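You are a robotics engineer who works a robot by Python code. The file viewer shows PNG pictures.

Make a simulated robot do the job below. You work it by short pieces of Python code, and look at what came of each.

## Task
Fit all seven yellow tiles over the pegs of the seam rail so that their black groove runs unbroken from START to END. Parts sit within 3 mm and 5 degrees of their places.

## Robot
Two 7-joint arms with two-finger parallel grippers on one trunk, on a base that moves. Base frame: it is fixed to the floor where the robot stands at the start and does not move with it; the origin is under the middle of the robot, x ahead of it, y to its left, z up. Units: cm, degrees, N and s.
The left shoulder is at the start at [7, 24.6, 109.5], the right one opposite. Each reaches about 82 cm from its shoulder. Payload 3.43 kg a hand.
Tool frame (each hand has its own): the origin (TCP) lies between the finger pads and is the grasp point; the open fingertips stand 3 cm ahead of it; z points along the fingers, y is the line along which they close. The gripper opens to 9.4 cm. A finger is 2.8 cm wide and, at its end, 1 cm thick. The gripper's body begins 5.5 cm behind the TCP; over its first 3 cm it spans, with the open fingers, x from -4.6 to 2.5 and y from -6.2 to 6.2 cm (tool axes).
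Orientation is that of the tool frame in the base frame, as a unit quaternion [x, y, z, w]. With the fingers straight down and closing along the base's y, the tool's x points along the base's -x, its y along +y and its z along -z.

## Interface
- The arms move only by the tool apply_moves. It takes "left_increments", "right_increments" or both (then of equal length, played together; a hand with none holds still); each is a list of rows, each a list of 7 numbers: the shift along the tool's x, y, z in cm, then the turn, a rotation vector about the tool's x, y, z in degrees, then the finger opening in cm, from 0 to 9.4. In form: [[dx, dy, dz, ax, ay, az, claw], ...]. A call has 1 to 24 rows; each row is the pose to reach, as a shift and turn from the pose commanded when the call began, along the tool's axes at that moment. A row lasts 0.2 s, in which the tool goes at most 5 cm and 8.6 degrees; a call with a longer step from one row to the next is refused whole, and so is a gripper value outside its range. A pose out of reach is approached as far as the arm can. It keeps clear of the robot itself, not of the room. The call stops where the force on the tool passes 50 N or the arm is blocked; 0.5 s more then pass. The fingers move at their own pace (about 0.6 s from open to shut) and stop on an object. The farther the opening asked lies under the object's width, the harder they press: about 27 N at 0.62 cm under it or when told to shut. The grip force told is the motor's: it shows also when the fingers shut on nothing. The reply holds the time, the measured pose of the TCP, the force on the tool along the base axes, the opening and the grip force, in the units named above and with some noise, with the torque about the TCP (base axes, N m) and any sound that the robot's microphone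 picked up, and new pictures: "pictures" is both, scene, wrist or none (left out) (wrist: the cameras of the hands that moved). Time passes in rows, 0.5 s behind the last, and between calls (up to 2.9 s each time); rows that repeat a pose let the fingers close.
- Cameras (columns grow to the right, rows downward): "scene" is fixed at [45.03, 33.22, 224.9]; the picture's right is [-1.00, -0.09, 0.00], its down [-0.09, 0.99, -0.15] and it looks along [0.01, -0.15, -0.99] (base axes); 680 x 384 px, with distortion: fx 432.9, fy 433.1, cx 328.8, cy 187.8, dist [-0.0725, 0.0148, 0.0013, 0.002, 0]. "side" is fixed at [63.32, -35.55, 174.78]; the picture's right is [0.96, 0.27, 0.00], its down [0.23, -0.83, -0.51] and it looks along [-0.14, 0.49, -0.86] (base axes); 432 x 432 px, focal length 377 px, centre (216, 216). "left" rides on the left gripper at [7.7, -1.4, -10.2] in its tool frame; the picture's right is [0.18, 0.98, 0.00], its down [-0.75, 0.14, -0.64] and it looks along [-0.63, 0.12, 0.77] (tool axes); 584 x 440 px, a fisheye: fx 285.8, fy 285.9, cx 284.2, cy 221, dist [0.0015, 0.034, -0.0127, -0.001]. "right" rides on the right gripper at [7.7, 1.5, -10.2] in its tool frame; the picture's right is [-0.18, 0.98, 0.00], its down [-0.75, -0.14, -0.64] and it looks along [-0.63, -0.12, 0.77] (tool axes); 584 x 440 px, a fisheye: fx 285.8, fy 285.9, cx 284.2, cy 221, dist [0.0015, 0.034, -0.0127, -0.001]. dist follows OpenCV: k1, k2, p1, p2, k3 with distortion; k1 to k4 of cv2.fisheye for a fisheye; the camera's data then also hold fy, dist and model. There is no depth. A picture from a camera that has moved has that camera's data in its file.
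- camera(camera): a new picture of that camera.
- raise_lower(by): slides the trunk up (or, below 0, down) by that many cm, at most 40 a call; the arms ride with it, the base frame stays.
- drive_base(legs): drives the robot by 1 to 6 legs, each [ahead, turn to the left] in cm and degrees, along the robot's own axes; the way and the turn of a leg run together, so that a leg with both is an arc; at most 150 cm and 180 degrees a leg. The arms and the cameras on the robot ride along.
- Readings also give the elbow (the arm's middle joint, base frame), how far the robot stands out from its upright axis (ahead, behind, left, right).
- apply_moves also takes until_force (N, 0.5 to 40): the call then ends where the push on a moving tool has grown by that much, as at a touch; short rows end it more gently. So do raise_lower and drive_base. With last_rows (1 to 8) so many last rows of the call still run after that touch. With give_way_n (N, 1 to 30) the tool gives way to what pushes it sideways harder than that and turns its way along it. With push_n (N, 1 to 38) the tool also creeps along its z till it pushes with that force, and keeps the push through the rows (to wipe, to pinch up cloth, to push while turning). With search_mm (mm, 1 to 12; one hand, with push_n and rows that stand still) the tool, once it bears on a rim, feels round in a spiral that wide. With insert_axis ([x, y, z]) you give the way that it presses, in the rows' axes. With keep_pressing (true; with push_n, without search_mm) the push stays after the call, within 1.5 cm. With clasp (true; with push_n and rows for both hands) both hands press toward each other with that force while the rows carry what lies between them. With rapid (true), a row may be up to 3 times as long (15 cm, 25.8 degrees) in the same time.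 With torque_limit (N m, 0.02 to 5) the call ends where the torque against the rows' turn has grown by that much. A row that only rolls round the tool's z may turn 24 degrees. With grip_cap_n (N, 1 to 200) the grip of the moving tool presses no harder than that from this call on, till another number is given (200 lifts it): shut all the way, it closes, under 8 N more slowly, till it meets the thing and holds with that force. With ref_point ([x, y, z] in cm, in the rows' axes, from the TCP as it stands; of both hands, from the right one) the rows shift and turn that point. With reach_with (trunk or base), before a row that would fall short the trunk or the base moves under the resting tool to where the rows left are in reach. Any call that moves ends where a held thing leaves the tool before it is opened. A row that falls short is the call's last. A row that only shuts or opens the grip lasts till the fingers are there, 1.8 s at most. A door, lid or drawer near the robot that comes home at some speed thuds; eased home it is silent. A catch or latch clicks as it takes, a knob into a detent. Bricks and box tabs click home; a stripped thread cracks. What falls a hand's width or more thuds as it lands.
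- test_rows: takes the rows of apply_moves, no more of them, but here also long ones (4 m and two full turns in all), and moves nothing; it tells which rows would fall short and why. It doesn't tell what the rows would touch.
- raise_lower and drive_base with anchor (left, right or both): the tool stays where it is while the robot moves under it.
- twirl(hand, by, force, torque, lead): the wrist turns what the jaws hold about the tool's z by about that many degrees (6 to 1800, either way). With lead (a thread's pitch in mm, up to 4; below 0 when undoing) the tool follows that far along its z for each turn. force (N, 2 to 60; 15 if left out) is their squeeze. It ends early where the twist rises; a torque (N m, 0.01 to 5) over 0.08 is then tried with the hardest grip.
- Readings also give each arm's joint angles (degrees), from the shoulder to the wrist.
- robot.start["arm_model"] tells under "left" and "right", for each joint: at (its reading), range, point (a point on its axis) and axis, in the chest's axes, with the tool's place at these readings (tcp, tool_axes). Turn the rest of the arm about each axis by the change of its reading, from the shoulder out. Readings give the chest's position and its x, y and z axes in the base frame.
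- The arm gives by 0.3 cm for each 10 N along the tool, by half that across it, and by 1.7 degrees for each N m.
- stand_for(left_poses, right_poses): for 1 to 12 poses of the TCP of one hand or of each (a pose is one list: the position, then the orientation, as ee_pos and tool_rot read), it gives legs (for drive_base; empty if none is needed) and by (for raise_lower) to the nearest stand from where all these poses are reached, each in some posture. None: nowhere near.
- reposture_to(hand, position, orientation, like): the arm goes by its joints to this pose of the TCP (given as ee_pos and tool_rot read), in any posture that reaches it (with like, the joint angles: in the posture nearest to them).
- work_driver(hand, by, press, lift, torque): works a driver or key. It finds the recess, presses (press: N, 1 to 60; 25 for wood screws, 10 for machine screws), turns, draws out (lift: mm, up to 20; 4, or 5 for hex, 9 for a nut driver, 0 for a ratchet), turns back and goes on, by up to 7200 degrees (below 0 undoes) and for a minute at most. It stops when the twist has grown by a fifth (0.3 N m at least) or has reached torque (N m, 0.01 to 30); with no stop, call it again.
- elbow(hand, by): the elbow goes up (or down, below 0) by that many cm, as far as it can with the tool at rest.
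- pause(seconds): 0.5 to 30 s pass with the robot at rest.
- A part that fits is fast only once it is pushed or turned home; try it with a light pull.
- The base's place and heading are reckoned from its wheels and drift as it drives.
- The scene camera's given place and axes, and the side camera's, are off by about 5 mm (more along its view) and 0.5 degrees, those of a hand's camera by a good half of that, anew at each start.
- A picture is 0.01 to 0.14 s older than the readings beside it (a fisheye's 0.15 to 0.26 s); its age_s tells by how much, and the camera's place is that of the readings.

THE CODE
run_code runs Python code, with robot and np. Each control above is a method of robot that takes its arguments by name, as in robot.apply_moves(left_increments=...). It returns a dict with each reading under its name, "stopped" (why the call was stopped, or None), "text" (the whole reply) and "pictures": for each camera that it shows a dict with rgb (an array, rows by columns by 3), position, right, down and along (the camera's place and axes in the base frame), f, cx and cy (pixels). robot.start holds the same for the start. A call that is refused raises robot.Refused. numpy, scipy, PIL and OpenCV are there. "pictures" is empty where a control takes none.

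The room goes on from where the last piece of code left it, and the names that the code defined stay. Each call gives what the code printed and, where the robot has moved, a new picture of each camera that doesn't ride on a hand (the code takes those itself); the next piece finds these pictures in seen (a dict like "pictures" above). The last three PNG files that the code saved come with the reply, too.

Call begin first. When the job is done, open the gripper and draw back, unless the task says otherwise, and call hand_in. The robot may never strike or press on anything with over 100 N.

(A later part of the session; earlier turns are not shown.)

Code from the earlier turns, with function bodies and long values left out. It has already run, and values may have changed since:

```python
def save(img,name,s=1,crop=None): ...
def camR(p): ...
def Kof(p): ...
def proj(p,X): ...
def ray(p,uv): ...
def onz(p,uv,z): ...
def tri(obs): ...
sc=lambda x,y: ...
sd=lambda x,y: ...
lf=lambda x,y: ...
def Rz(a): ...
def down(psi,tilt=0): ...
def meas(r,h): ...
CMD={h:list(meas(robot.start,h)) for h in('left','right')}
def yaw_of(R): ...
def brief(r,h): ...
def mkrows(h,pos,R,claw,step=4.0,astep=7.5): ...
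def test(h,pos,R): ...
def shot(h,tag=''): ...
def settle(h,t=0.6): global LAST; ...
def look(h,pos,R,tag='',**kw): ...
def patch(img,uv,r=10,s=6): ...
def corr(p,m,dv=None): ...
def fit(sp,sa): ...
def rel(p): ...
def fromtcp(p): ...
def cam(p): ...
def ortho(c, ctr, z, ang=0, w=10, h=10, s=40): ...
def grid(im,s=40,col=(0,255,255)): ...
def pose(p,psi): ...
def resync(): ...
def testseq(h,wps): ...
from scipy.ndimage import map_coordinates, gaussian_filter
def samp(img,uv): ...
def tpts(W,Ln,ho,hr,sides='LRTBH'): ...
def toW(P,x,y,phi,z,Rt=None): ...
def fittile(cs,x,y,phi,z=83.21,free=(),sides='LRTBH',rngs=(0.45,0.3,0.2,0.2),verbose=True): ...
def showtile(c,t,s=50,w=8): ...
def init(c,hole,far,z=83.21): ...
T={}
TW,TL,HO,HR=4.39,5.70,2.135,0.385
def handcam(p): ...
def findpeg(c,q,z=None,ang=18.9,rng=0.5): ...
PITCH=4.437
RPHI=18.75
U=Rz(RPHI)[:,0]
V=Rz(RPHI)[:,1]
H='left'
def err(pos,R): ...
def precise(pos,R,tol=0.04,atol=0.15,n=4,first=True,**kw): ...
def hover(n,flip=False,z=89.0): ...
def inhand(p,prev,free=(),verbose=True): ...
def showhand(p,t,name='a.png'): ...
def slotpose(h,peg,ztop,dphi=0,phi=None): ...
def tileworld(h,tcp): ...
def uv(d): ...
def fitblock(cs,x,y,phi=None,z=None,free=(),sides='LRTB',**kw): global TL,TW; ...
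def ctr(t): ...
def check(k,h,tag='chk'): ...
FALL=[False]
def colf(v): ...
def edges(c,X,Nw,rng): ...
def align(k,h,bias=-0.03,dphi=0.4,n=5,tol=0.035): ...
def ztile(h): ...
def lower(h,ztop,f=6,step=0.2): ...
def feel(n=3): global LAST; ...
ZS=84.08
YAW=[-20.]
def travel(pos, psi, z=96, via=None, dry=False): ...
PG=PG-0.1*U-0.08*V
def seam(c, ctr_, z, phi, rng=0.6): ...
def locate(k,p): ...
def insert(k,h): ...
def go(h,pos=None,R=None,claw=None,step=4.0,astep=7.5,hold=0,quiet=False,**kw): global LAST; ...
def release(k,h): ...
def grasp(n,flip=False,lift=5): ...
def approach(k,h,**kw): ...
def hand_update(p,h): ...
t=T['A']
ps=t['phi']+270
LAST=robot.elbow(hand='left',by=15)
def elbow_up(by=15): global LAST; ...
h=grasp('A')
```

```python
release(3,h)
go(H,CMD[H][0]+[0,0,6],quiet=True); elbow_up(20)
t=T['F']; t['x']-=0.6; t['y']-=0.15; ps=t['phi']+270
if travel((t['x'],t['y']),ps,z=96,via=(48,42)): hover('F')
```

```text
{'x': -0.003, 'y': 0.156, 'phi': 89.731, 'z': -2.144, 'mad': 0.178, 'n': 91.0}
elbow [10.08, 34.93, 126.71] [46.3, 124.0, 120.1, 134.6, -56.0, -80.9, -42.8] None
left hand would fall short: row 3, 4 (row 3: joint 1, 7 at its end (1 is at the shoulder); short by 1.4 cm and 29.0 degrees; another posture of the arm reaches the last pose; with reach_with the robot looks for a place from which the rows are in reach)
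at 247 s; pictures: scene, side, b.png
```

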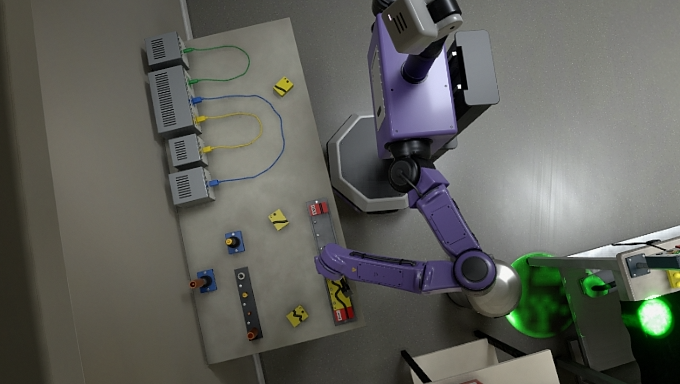

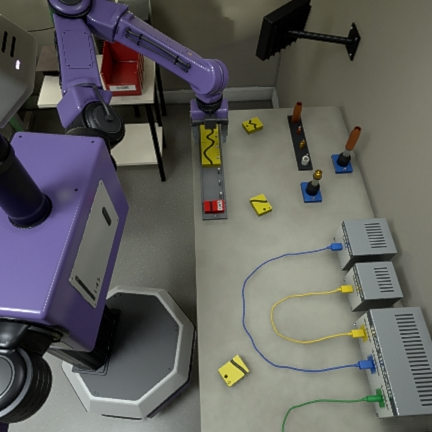

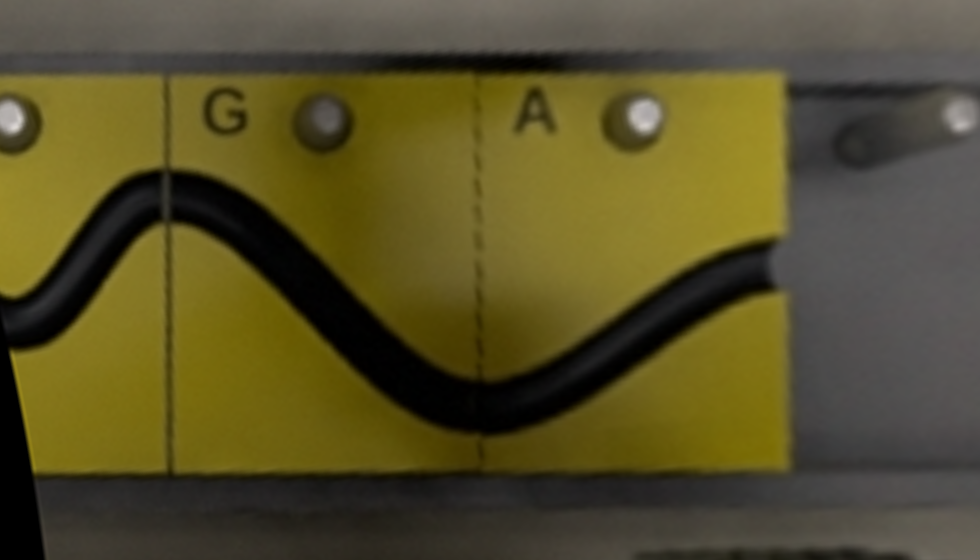

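```python
if travel((62,20),50,z=98):
    elbow_up(20)
    if travel((t['x'],t['y']),ps,z=97,via=(56,38)): hover('F')
```

```text
every row is in reach
[67.9, 62.3, 116.0, 113.7, -54.0, -123.9, 131.2] [34.33, 38.0, 111.87]
elbow [35.09, 33.16, 131.67] [142.2, 45.8, 28.2, 113.7, -43.6, -72.7, 101.9] None
every row is in reach
[158.4, 46.5, -27.1, 83.8, -13.6, -65.5, 112.1] [29.28, 34.27, 133.13]
{'x': 50.726, 'y': 53.631, 'phi': -137.301, 'mad': 0.076, 'n': 94.0}
{'x': 50.73, 'y': 53.628, 'phi': -137.3, 'z': 83.222, 'mad': 0.082, 'n': 94.0}
[145.4, 50.9, -22.0, 81.6, -17.0, -54.7, 108.8] [31.6, 36.25, 129.49]
at 260 s; pictures: scene, side, a.png
```

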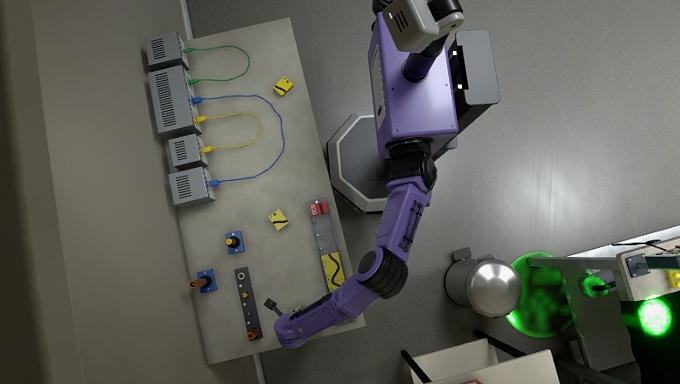

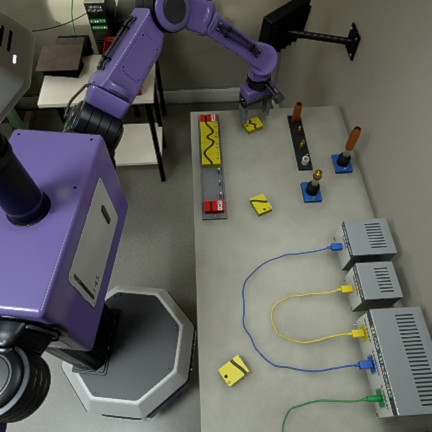

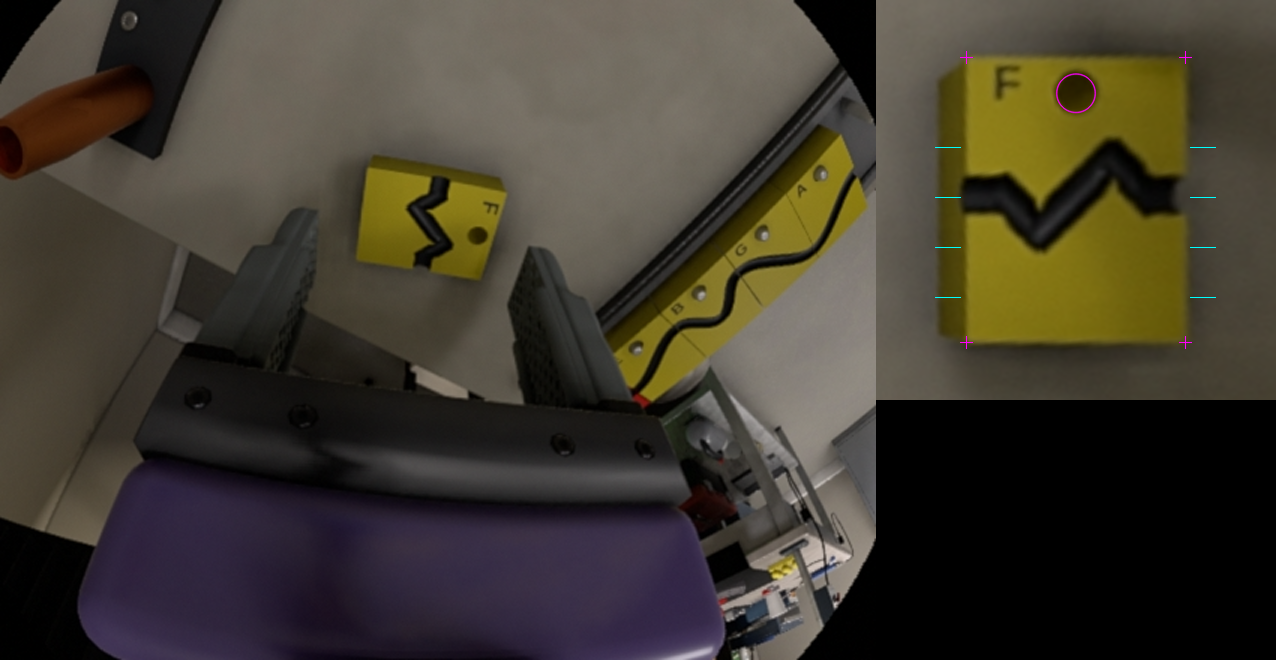

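```python
h=grasp('F')
if h and 5.3<LAST['left_width']<5.8:
    go(H,CMD[H][0]+[0,0,6],quiet=True); go(H,[55,34,96],down(60),quiet=True); YAW[0]=60
    approach(4,h)
```

```text
precise n 1 err [-0.02 -0.1   0.24] [ 0.15  0.06 -0.02] F [0.5, -0.2, 0.0]
left t 266.5 pos [50.7  53.69 85.17] yaw 132.8 z-axis [-0.    0.01 -1.  ] F [0.4, 0.0, 0.3] T [0.03, 0.0, -0.03] w 5.55 g 26.6 stop None
{'x': 0.057, 'y': 0.032, 'phi': 89.916, 'mad': 0.155, 'n': 92.0}
z in hand -1.9512870155279955
left t 268.8 pos [50.57 53.63 90.1 ] yaw 132.8 z-axis [-0.    0.01 -1.  ] F [0.3, 0.2, 0.0] T [0.02, 0.0, 0.0] w 5.55 g 26.0 stop None
hand [ 0.07  2.17 -1.97] 89.81577507416429 zfit -1.9679495729207166
{'x': 0.052, 'y': 0.037, 'phi': 89.568, 'z': -1.948, 'rx': 0.422, 'ry': 0.679, 'mad': 0.162, 'n': 85.0}
every row is in reach
[169.8, 12.9, -27.8, 141.6, -9.0, -27.7, -89.0] [29.78, 20.47, 143.59]
hand [ 0.1   2.17 -2.  ] 89.88270807134538 -1.9957058530133294
{'x': 41.899, 'y': 35.281, 'phi': 19.177, 'z': 84.006, 'mad': 0.069, 'n': 50.0}
offset view: peg from tile [ 0.08  0.15 -0.06]
t 281.1 hole-peg (u,v,z) [-0.09  0.08  2.55] dphi 0.35 (to ref -0.02) peg-nom [0.11 0.13] mad 0.07 n 54 tilt [0.19 0.13] F [ 0.5  0.3 -0.7]
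t 282.0 hole-peg (u,v,z) [ 0.02 -0.02  2.52] dphi 0.35 (to ref -0.06) peg-nom [-0.03  0.05] mad 0.06 n 54 tilt [0.19 0.13] F [-0.2 -0.6  0. ]
[156.5, 21.4, -31.0, 136.1, -16.5, -15.5, -93.9] [34.36, 25.17, 139.81]
at 282 s; pictures: scene, side, c.png, b.png, a.png
```

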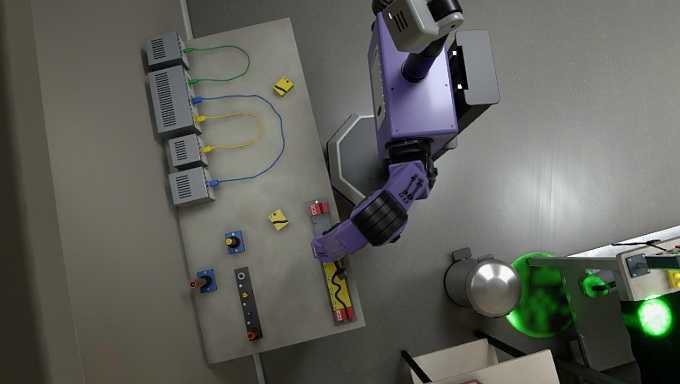

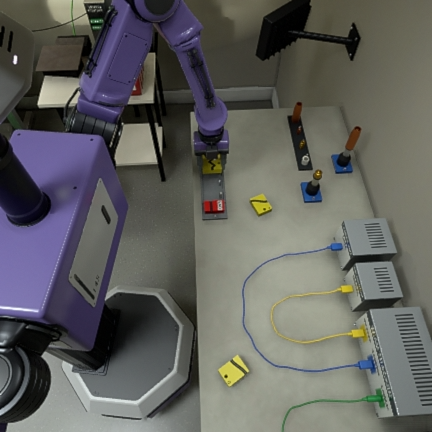

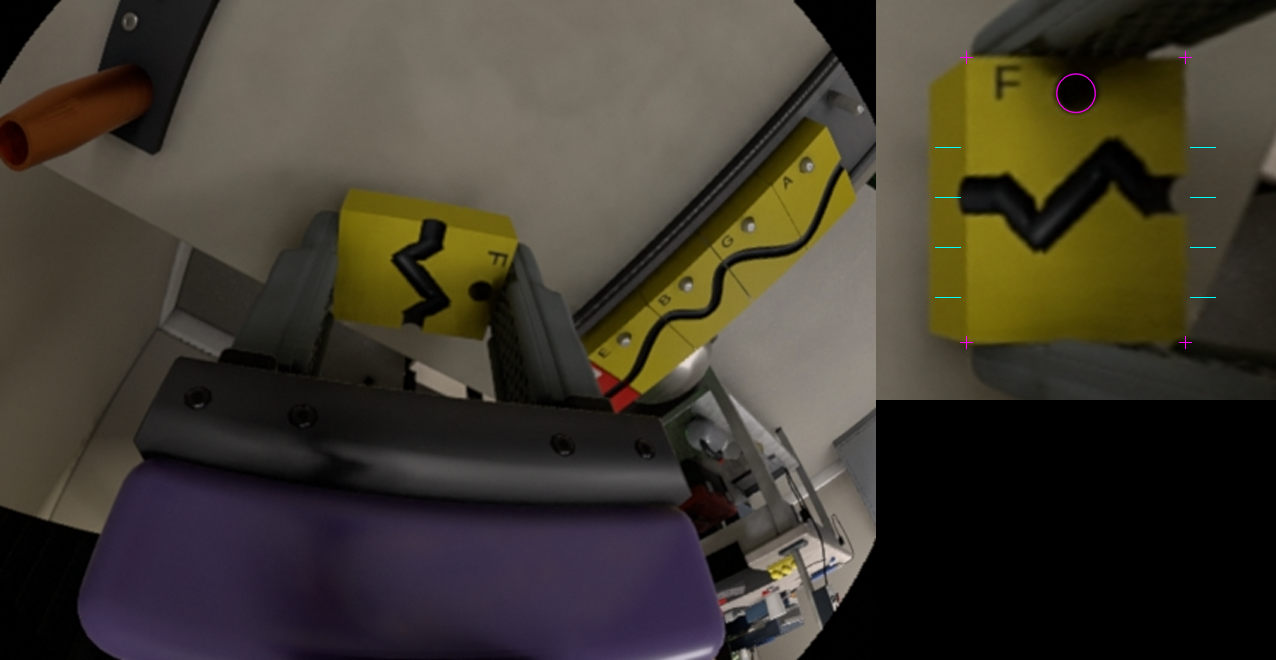

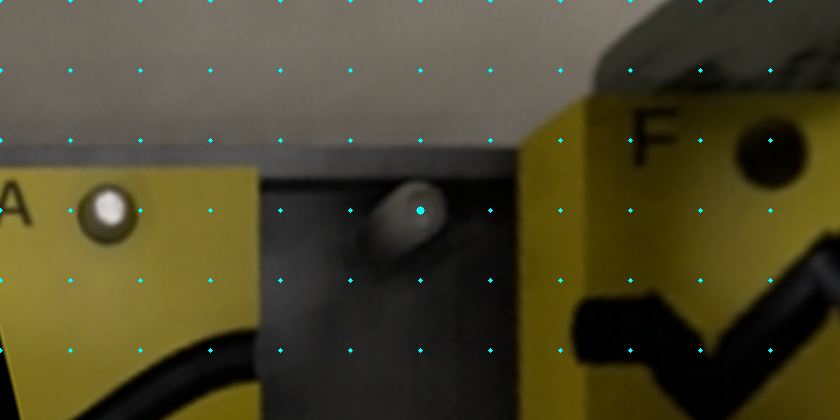

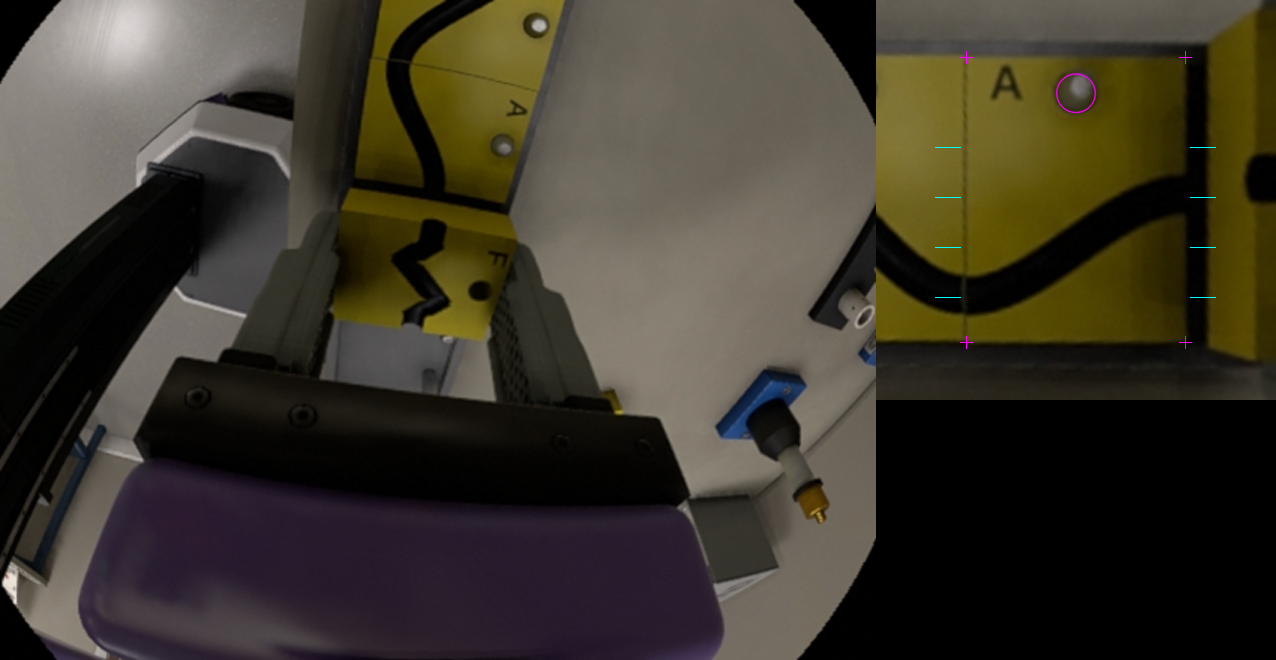

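```python
insert(4,h)
```

```text
ztop 85.77 F [ 0.2 -1.8  0. ] T [-0.04, -0.04, -0.03] None
ztop 84.66 F [-0.3 -2.1 -0.9] T [-0.02, -0.01, -0.06] None
!! stopped: stopped in row 8 (left hand): the force on the tool changed by as much as was asked; the commanded pose now li
ztop 84.26 F [-1.  -1.8 -0.5] T [-0.04, 0.02, -0.05] stopped in row 8 (left hand): the force on the tool changed by as much as was asked; the commanded pose now lies on the row's line, as far along as the tool got
ztop 84.27 F [-0.49 -2.48  0.07] T [-0.09  0.03 -0.06] 
{'x': 0.077, 'y': 0.037, 'phi': 89.827, 'z': -1.982, 'mad': 0.151, 'n': 88.0}
at 289 s; pictures: scene, side, a.png
```

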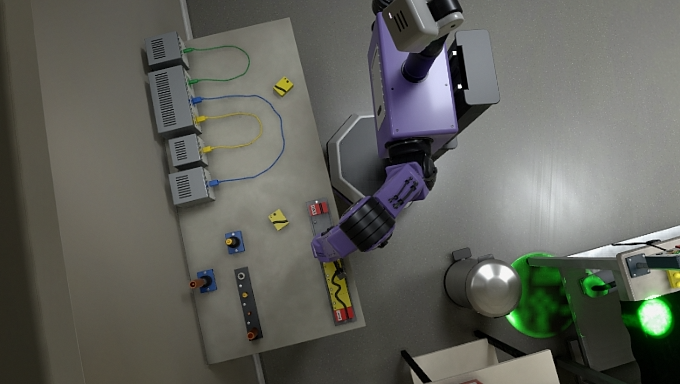

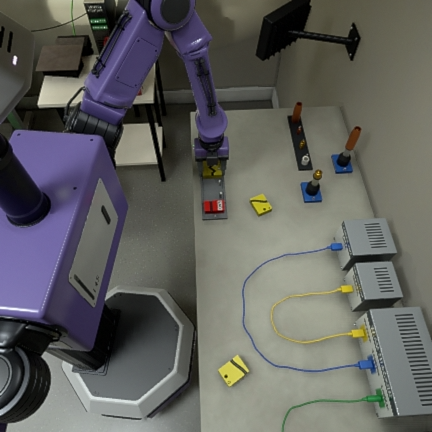

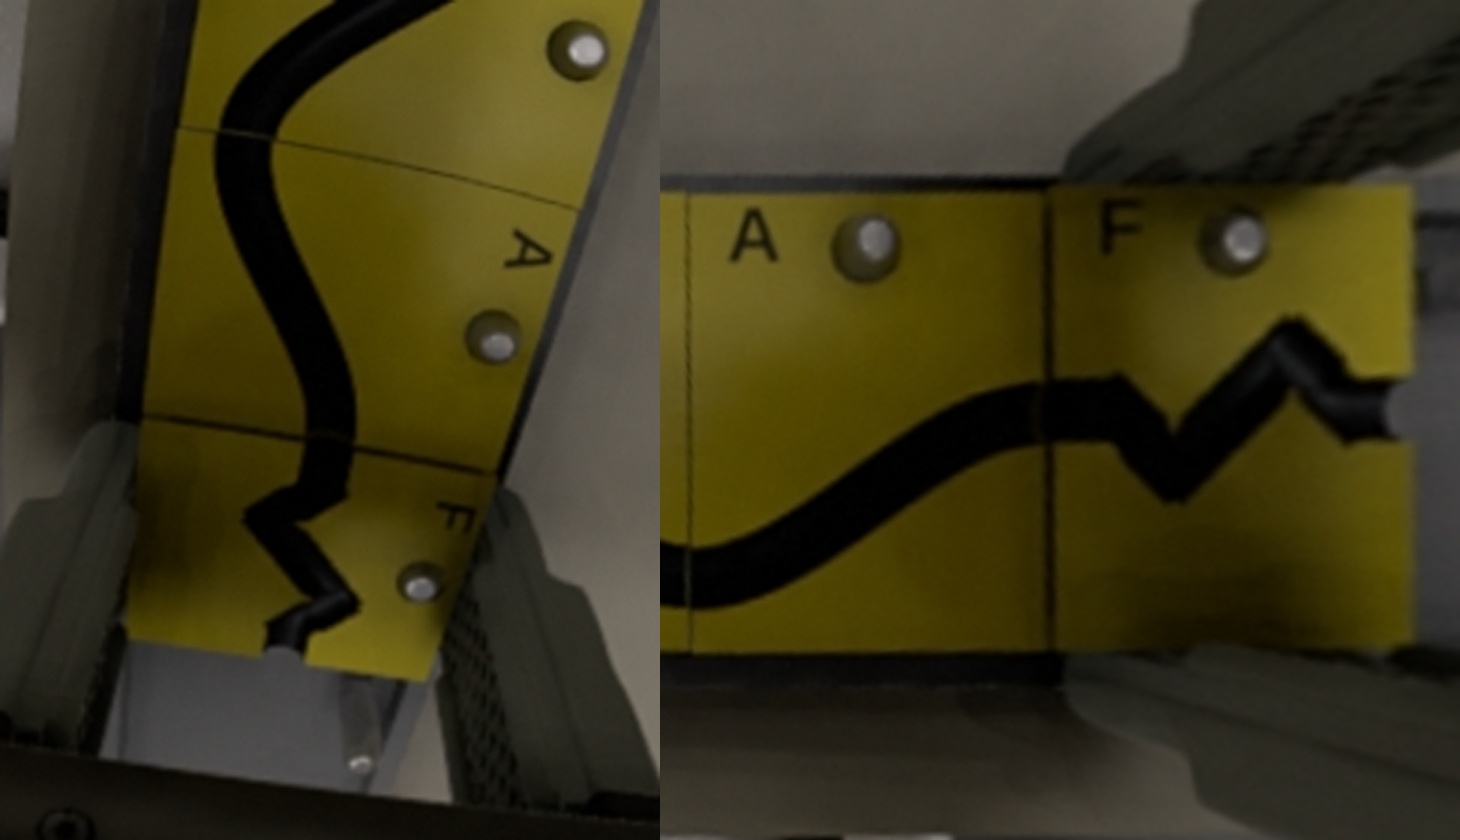

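```python
release(4,h)
t=T['C']; t['x']-=0.5
if travel((t['x'],t['y']),t['phi']-90,z=93): hover('C')
```

```text
{'x': 0.191, 'y': 0.034, 'phi': 89.852, 'z': -2.127, 'mad': 0.235, 'n': 91.0}
every row is in reach
[147.2, 24.8, 2.9, 114.5, -27.8, -44.0, -116.8] [38.45, 26.34, 137.32]
{'x': 59.988, 'y': 23.834, 'phi': -49.044, 'mad': 0.151, 'n': 94.0}
{'x': 59.99, 'y': 23.837, 'phi': -49.037, 'z': 83.217, 'mad': 0.148, 'n': 94.0}
[140.5, 24.2, 2.9, 113.3, -31.7, -37.1, -117.1] [40.66, 26.25, 134.89]
at 296 s; pictures: scene, side, b.png, a.png
```

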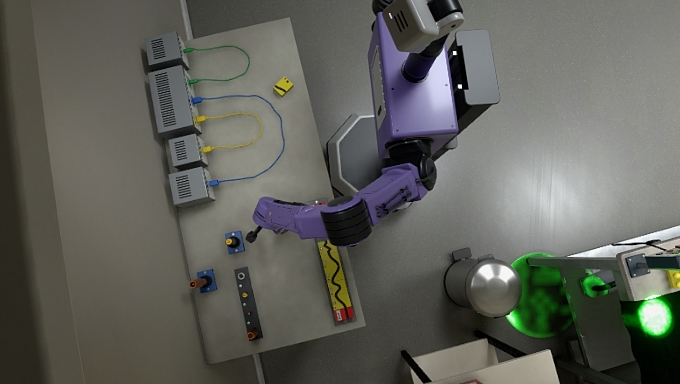

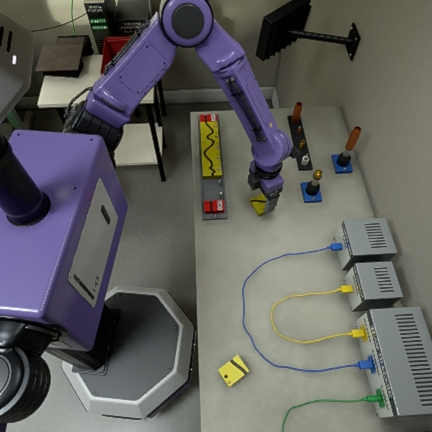

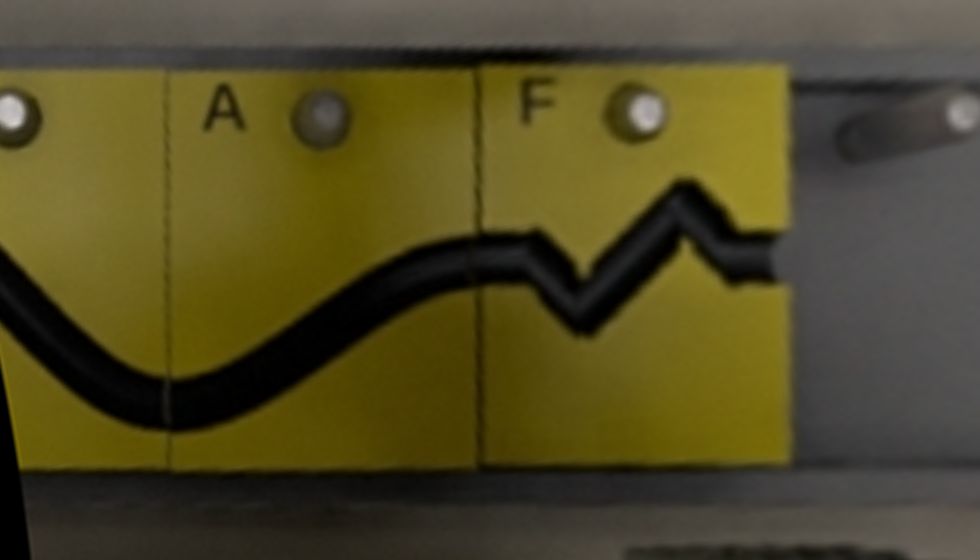

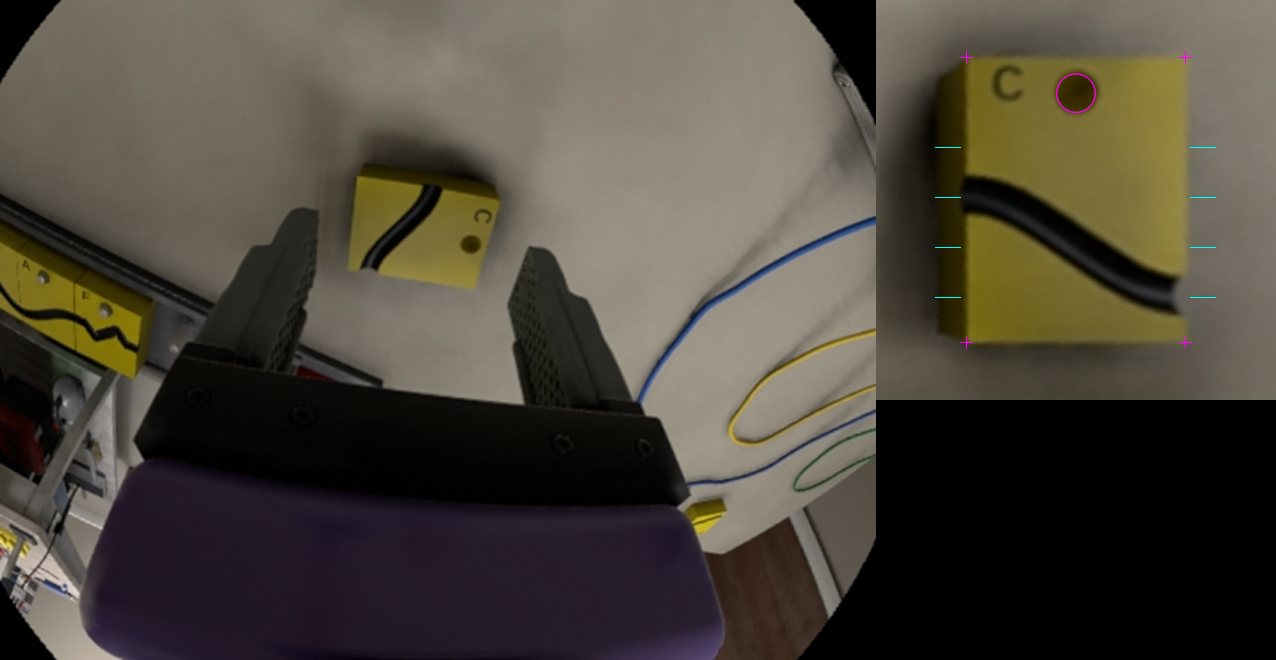

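```python
def approach(k,h,z=92,bias=-0.04,dphi=0.5,**kw):
    q,R=slotpose(h,PG[k],86.9,0.4)
    if not travel(q-3.2*V,RPHI-h['phi'],z=z,**kw): return
    go(H,q-3.2*V,R,step=2,hold=3,quiet=True)
    p=shot(H,'off'); h.update(hand_update(p,h)); print('hand',h['hole'],h['phi'],h['zf'])
    c=cam(p); FALL[0]=True; s0=PG[k-1]-HO*U; b=fittile([c],s0[0],s0[1],RPHI,z=ZS,free=('z',),sides='RTB'); FALL[0]=False
    pq=ctr(b)+(HO+0.03)*U-PITCH*V+[0,0,0.3]; print('offset view: peg from tile',uv(pq-PG[k]))
    save(grid(ortho(c,pq,pq[2],RPHI,12,6,70),70),'b.png')
    q,R=slotpose(h,pq,86.8,dphi); go(H,q,R,step=1.5,hold=3,quiet=True)
    align(k,h,bias=bias,dphi=dphi); print(LAST['left_joint angles'],LAST['left_elbow'])
h=grasp('C')
if h and 5.3<LAST['left_width']<5.8: approach(5,h)
```

```text
precise n 1 err [0.03 0.01 0.03] [-0.15  0.07  0.21] F [-0.1, 0.5, -0.7]
left t 302.2 pos [59.98 23.83 85.38] yaw -139.3 z-axis [ 0. -0. -1.] F [-0.2, 0.7, -0.1] T [0.0, -0.03, -0.01] w 5.53 g 26.8 stop None
{'x': 0.05, 'y': 0.024, 'phi': 89.748, 'mad': 0.463, 'n': 92.0}
z in hand -2.1646046123415346
left t 304.8 pos [59.89 23.77 90.36] yaw -139.3 z-axis [ 0.   -0.01 -1.  ] F [-0.1, 0.6, 0.1] T [0.0, 0.0, 0.04] w 5.53 g 26.4 stop None
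hand [-0.    2.16 -2.06] 89.81929788218692 zfit -2.06020885002262
{'x': -0.008, 'y': 0.032, 'phi': 89.666, 'z': -2.06, 'rx': -0.158, 'ry': 0.445, 'mad': 0.172, 'n': 87.0}
every row is in reach
[161.1, 11.0, -17.4, 143.2, -11.6, -18.3, -81.2] [34.09, 19.64, 142.55]
hand [ 0.07  2.17 -2.13] 89.8110183650715 -2.1338564356019605
{'x': 43.382, 'y': 31.135, 'phi': 19.068, 'z': 84.048, 'mad': 0.068, 'n': 48.0}
offset view: peg from tile [ 0.15  0.18 -0.02]
t 311.0 hole-peg (u,v,z) [0.01 0.01 2.35] dphi 0.44 (to ref 0.17) peg-nom [0.23 0.13] mad 0.09 n 55 tilt [ 0.16 -0.03] F [ 0.6 -0.6 -0.2]
t 311.9 hole-peg (u,v,z) [0.01 0.03 2.35] dphi 0.44 (to ref 0.16) peg-nom [0.21 0.14] mad 0.08 n 55 tilt [ 0.16 -0.03] F [-0.3 -0.2 -0.9]
t 312.8 hole-peg (u,v,z) [ 0.   -0.06  2.31] dphi 0.44 (to ref 0.12) peg-nom [0.13 0.18] mad 0.16 n 55 tilt [ 0.16 -0.03] F [ 0.6 -0.3 -0.5]
[154.3, 16.4, -22.8, 139.3, -16.8, -13.0, -85.4] [36.4, 22.78, 140.24]
at 313 s; pictures: scene, side, c.png, b.png, a.png
```

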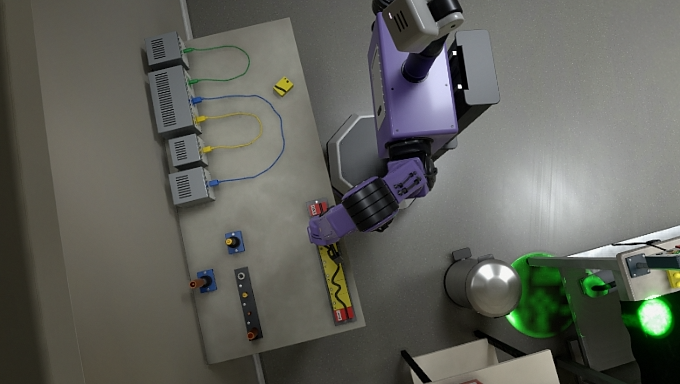

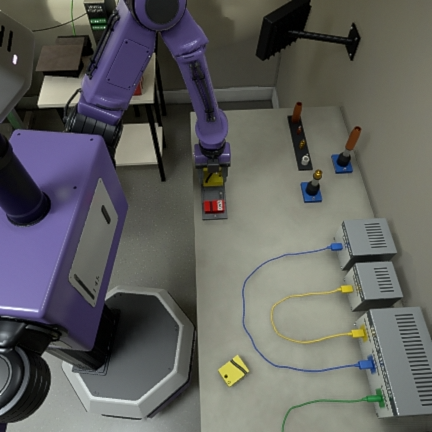

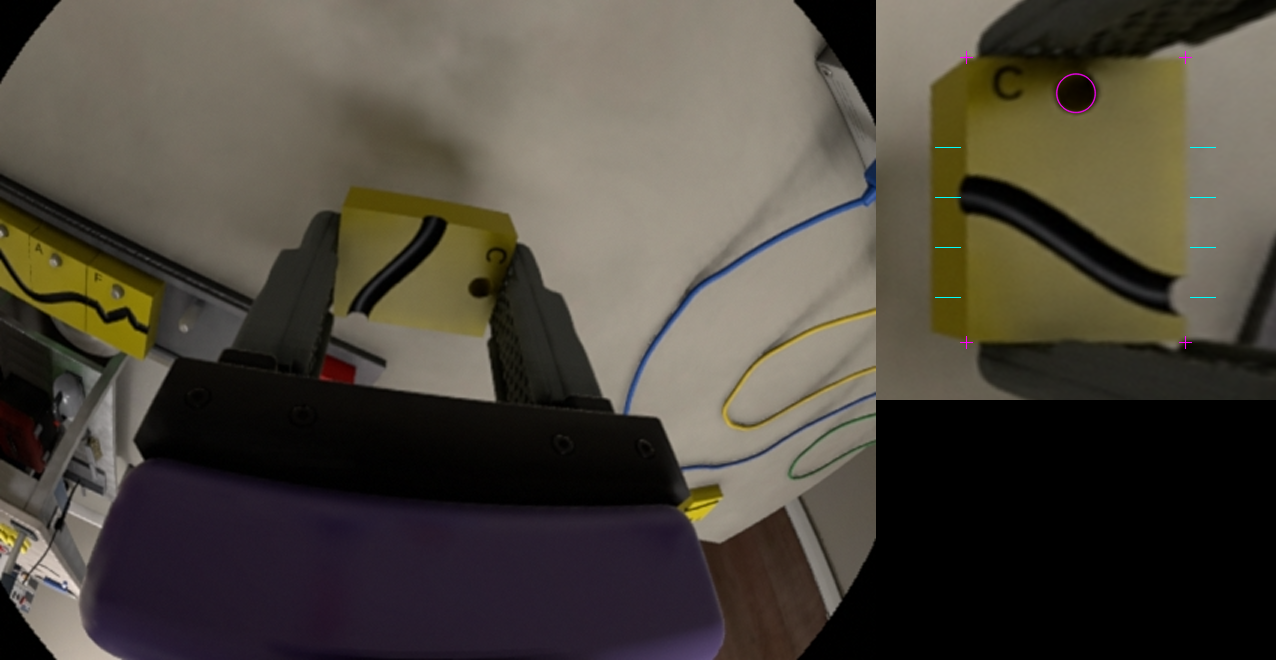

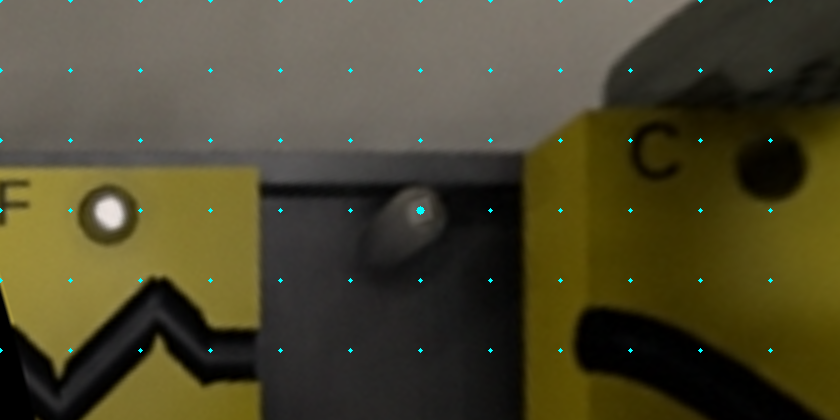

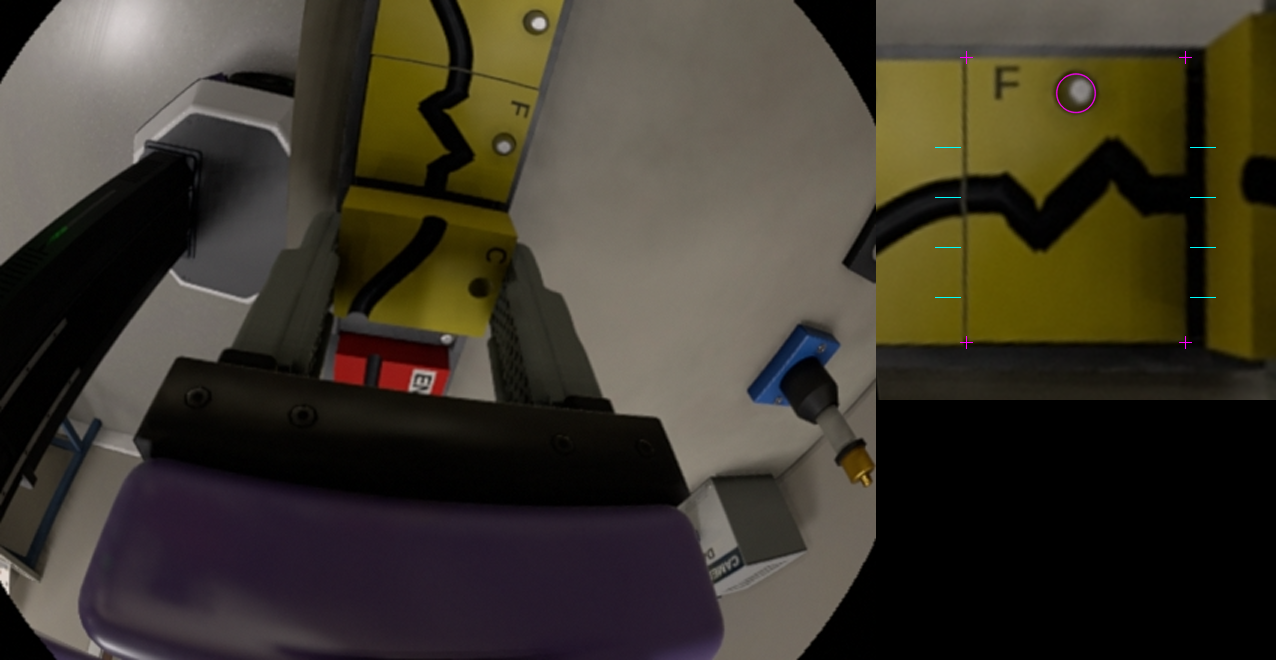

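```python
insert(5,h)
```

```text
ztop 85.68 F [ 0.4 -0.4 -0.7] T [0.02, -0.05, 0.0] None
ztop 84.78 F [-0.3  0.2 -0.1] T [0.03, 0.01, -0.05] None
!! stopped: stopped in row 11 (left hand): the force on the tool changed by as much as was asked; the commanded pose now l
ztop 84.09 F [0.4 0.4 1.6] T [0.0, 0.03, -0.01] stopped in row 11 (left hand): the force on the tool changed by as much as was asked; the commanded pose now lies on the row's line, as far along as the tool got
ztop 84.09 F [0.27 0.49 0.58] T [-0.02  0.01 -0.03] 
{'x': 0.046, 'y': 0.035, 'phi': 89.692, 'z': -2.128, 'mad': 0.24, 'n': 87.0}
at 320 s; pictures: scene, side, a.png
```

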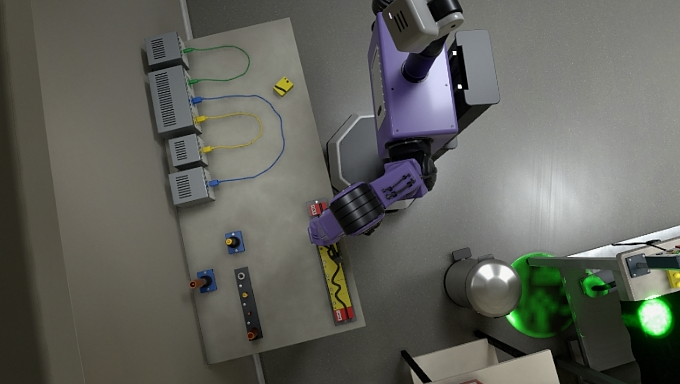

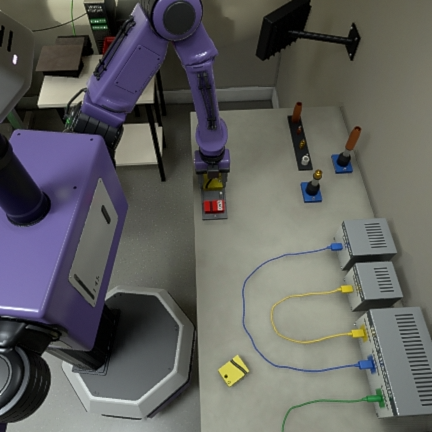

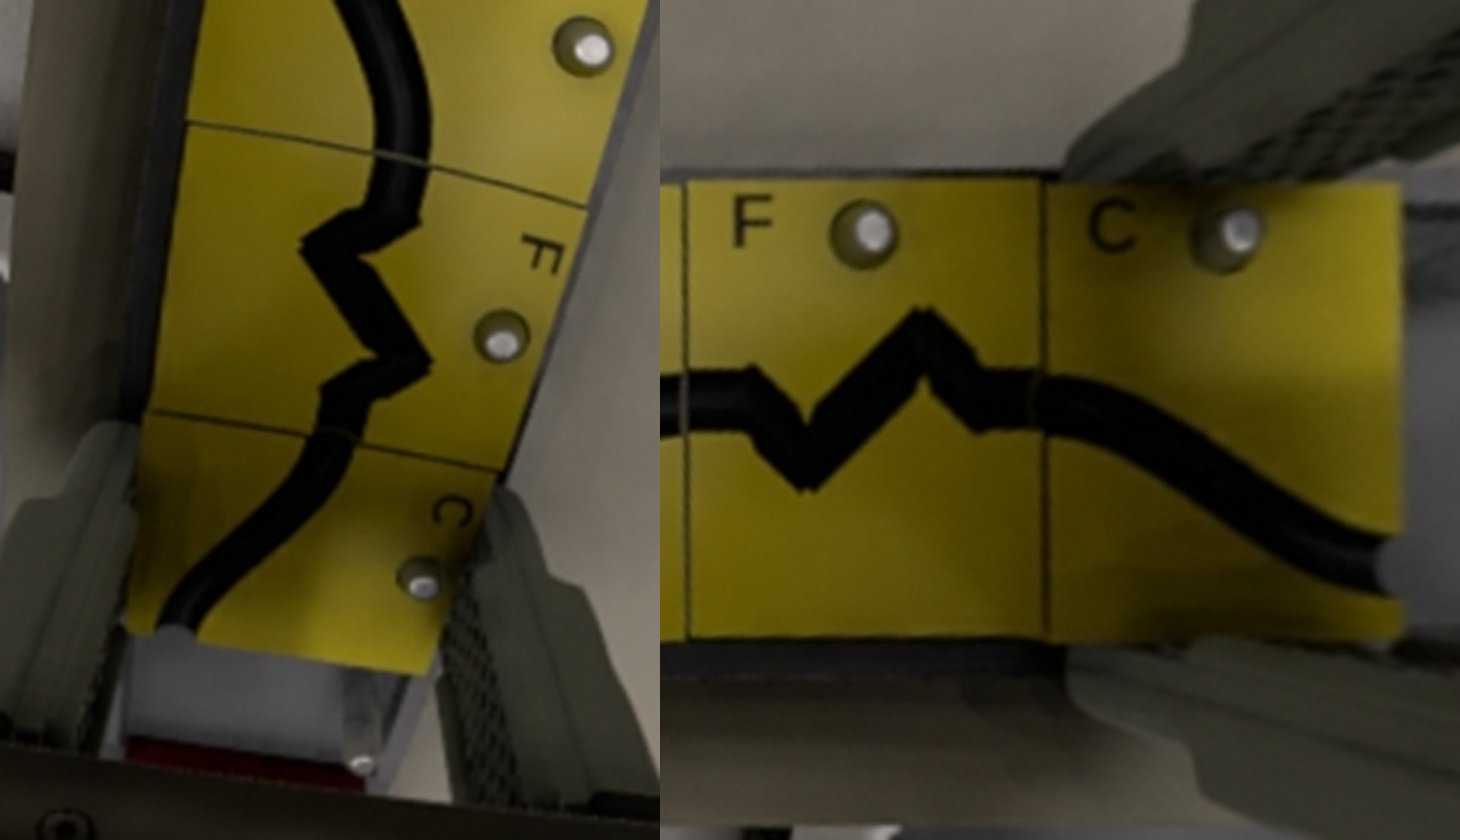

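```python
go(H,CMD[H][0]+0.15*V,Rz(-0.5)@CMD[H][1],step=0.05,hold=2,quiet=True); feel(2)
release(5,h)
print(testseq(H,[(PG[6]-HO*U-6.5*V+[0,0,4.5],down(RPHI-90))]))
p=look(H,PG[6]-HO*U-6.5*V+[0,0,4.7],down(RPHI-90)); c=cam(p)
FALL[0]=True; s0=PG[5]-HO*U; b=fittile([c],s0[0],s0[1],RPHI,z=ZS,free=('z',),sides='RTB'); s0=PG[6]-HO*U-4*V; e=fitblock([c],s0[0],s0[1],z=b['z'],free=('W','L'),sides='LRTB'); FALL[0]=False
print(uv(ctr(e)-ctr(b)),'gap',-(ctr(e)-ctr(b))@V-TW/2-e['W']/2)
save(grid(ortho(c,PG[6]-HO*U,b['z'],RPHI,13,8,90),90),'a.png')
```

```text
ztop 84.09 F [-0.55 -4.16 -0.52] T [-0.12  0.02 -0.1 ] 
{'x': 0.103, 'y': -0.014, 'phi': 89.1, 'z': -2.119, 'mad': 0.251, 'n': 88.0}
every row is in reach
left t 326.3 pos [48.27 16.52 89.05] yaw -71.2 z-axis [ 0.    0.01 -1.  ] F [-0.3, 0.7, 0.1] T [-0.02, -0.02, -0.02] w 6.75 g 0.0 stop None
{'x': 47.407, 'y': 29.161, 'phi': 18.216, 'z': 71.251, 'mad': 0.023, 'n': 17.0}
numpy/_core/fromnumeric.py:3860: RuntimeWarning: Mean of empty slice.
  return _methods._mean(a, axis=axis, dtype=dtype,
numpy/_core/_methods.py:144: RuntimeWarning: invalid value encountered in scalar divide
  ret = ret.dtype.type(ret / rcount)
{'x': 3486.431, 'y': -9130.586, 'phi': 19.745, 'W': 63.439, 'L': -731.251, 'mad': nan, 'n': 0.0}
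[  312.21 -9779.08     0.  ] gap 9745.165018554562
at 326 s; pictures: scene, side, b.png, a.png
```

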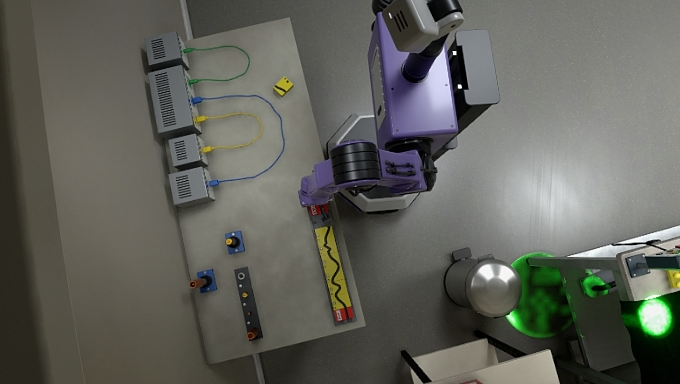

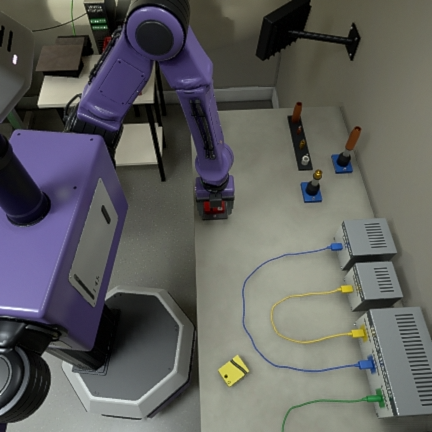

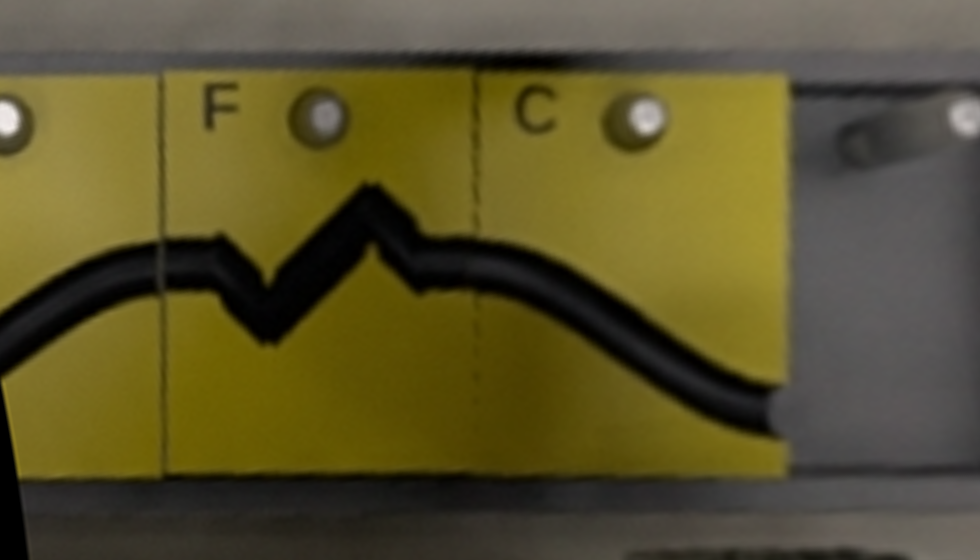

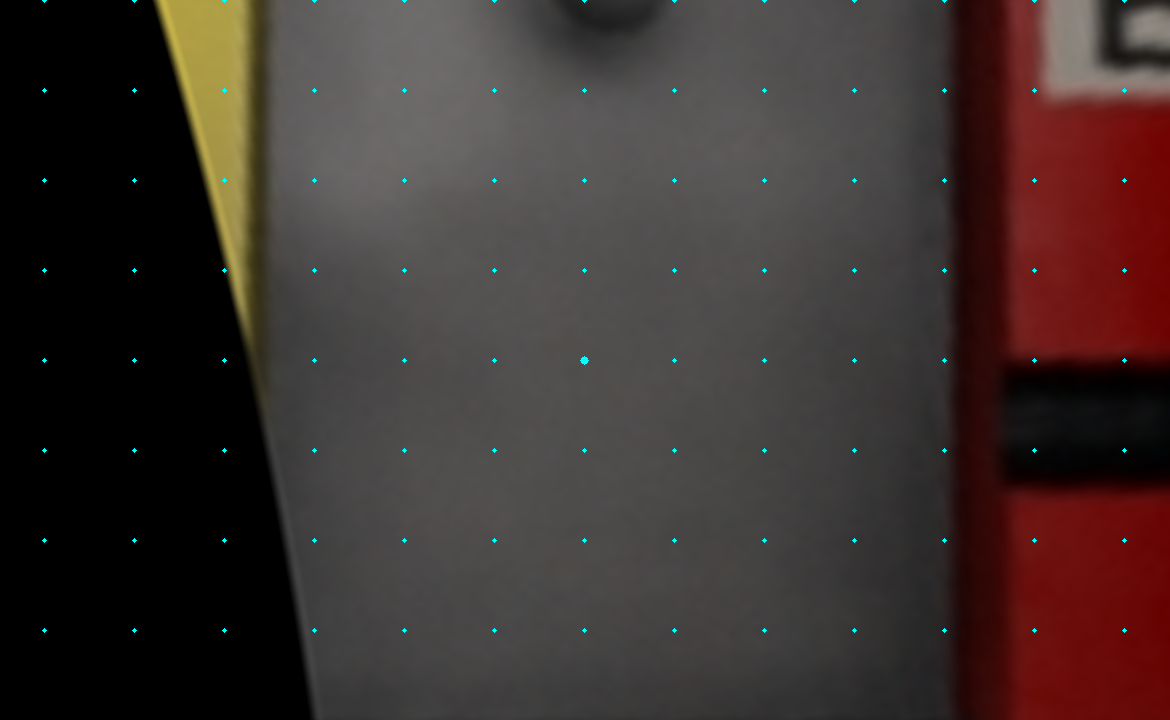

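```python
p=look(H,PG[6]-HO*U-2.8*V+[0,0,4.7],down(RPHI-90)); c=cam(p)
FALL[0]=True; s0=PG[5]-HO*U+0.1*U+0.1*V; b=fittile([c],s0[0],s0[1],RPHI,z=ZS,free=('z',),sides='RTB'); FALL[0]=False
im=ortho(c,ctr(b)-PITCH*V,b['z'],RPHI,13,8,90); save(grid(im,90),'a.png')
for r0,r1 in [(130,200),(260,330),(560,600)]:
    a=im[r0:r1].astype(float).mean(0); xs=(np.arange(len(a))+.5)/90-6.5
    def ed(y,lo,hi):
        g=np.gradient(gaussian_filter(y,1))*((xs>lo)&(xs<hi)); w=np.clip(g-0.5*g.max(),0,None); return (w*xs).sum()/w.sum()
    l=ed(-((a[:,0]+a[:,1])/2-a[:,2]),-2.7,-1.8); r=ed(a[:,0],1.9,2.9); print('u',4-(r0+r1)/180,'C edge %.3f END edge %.3f gap %.3f'%(l,r,r-l))
```

```text
left t 327.7 pos [47.1  20.03 88.93] yaw -71.0 z-axis [-0.    0.01 -1.  ] F [0.0, -0.3, 0.6] T [-0.01, 0.01, -0.01] w 6.75 g 0.1 stop None
{'x': 44.692, 'y': 27.037, 'phi': 18.469, 'z': 84.178, 'mad': 0.05, 'n': 50.0}
u 2.166666666666667 C edge -2.235 END edge 2.314 gap 4.550
u 0.7222222222222223 C edge -2.242 END edge 2.330 gap 4.572
u -2.4444444444444446 C edge -2.245 END edge 2.072 gap 4.317
at 328 s; pictures: scene, side, a.png
```

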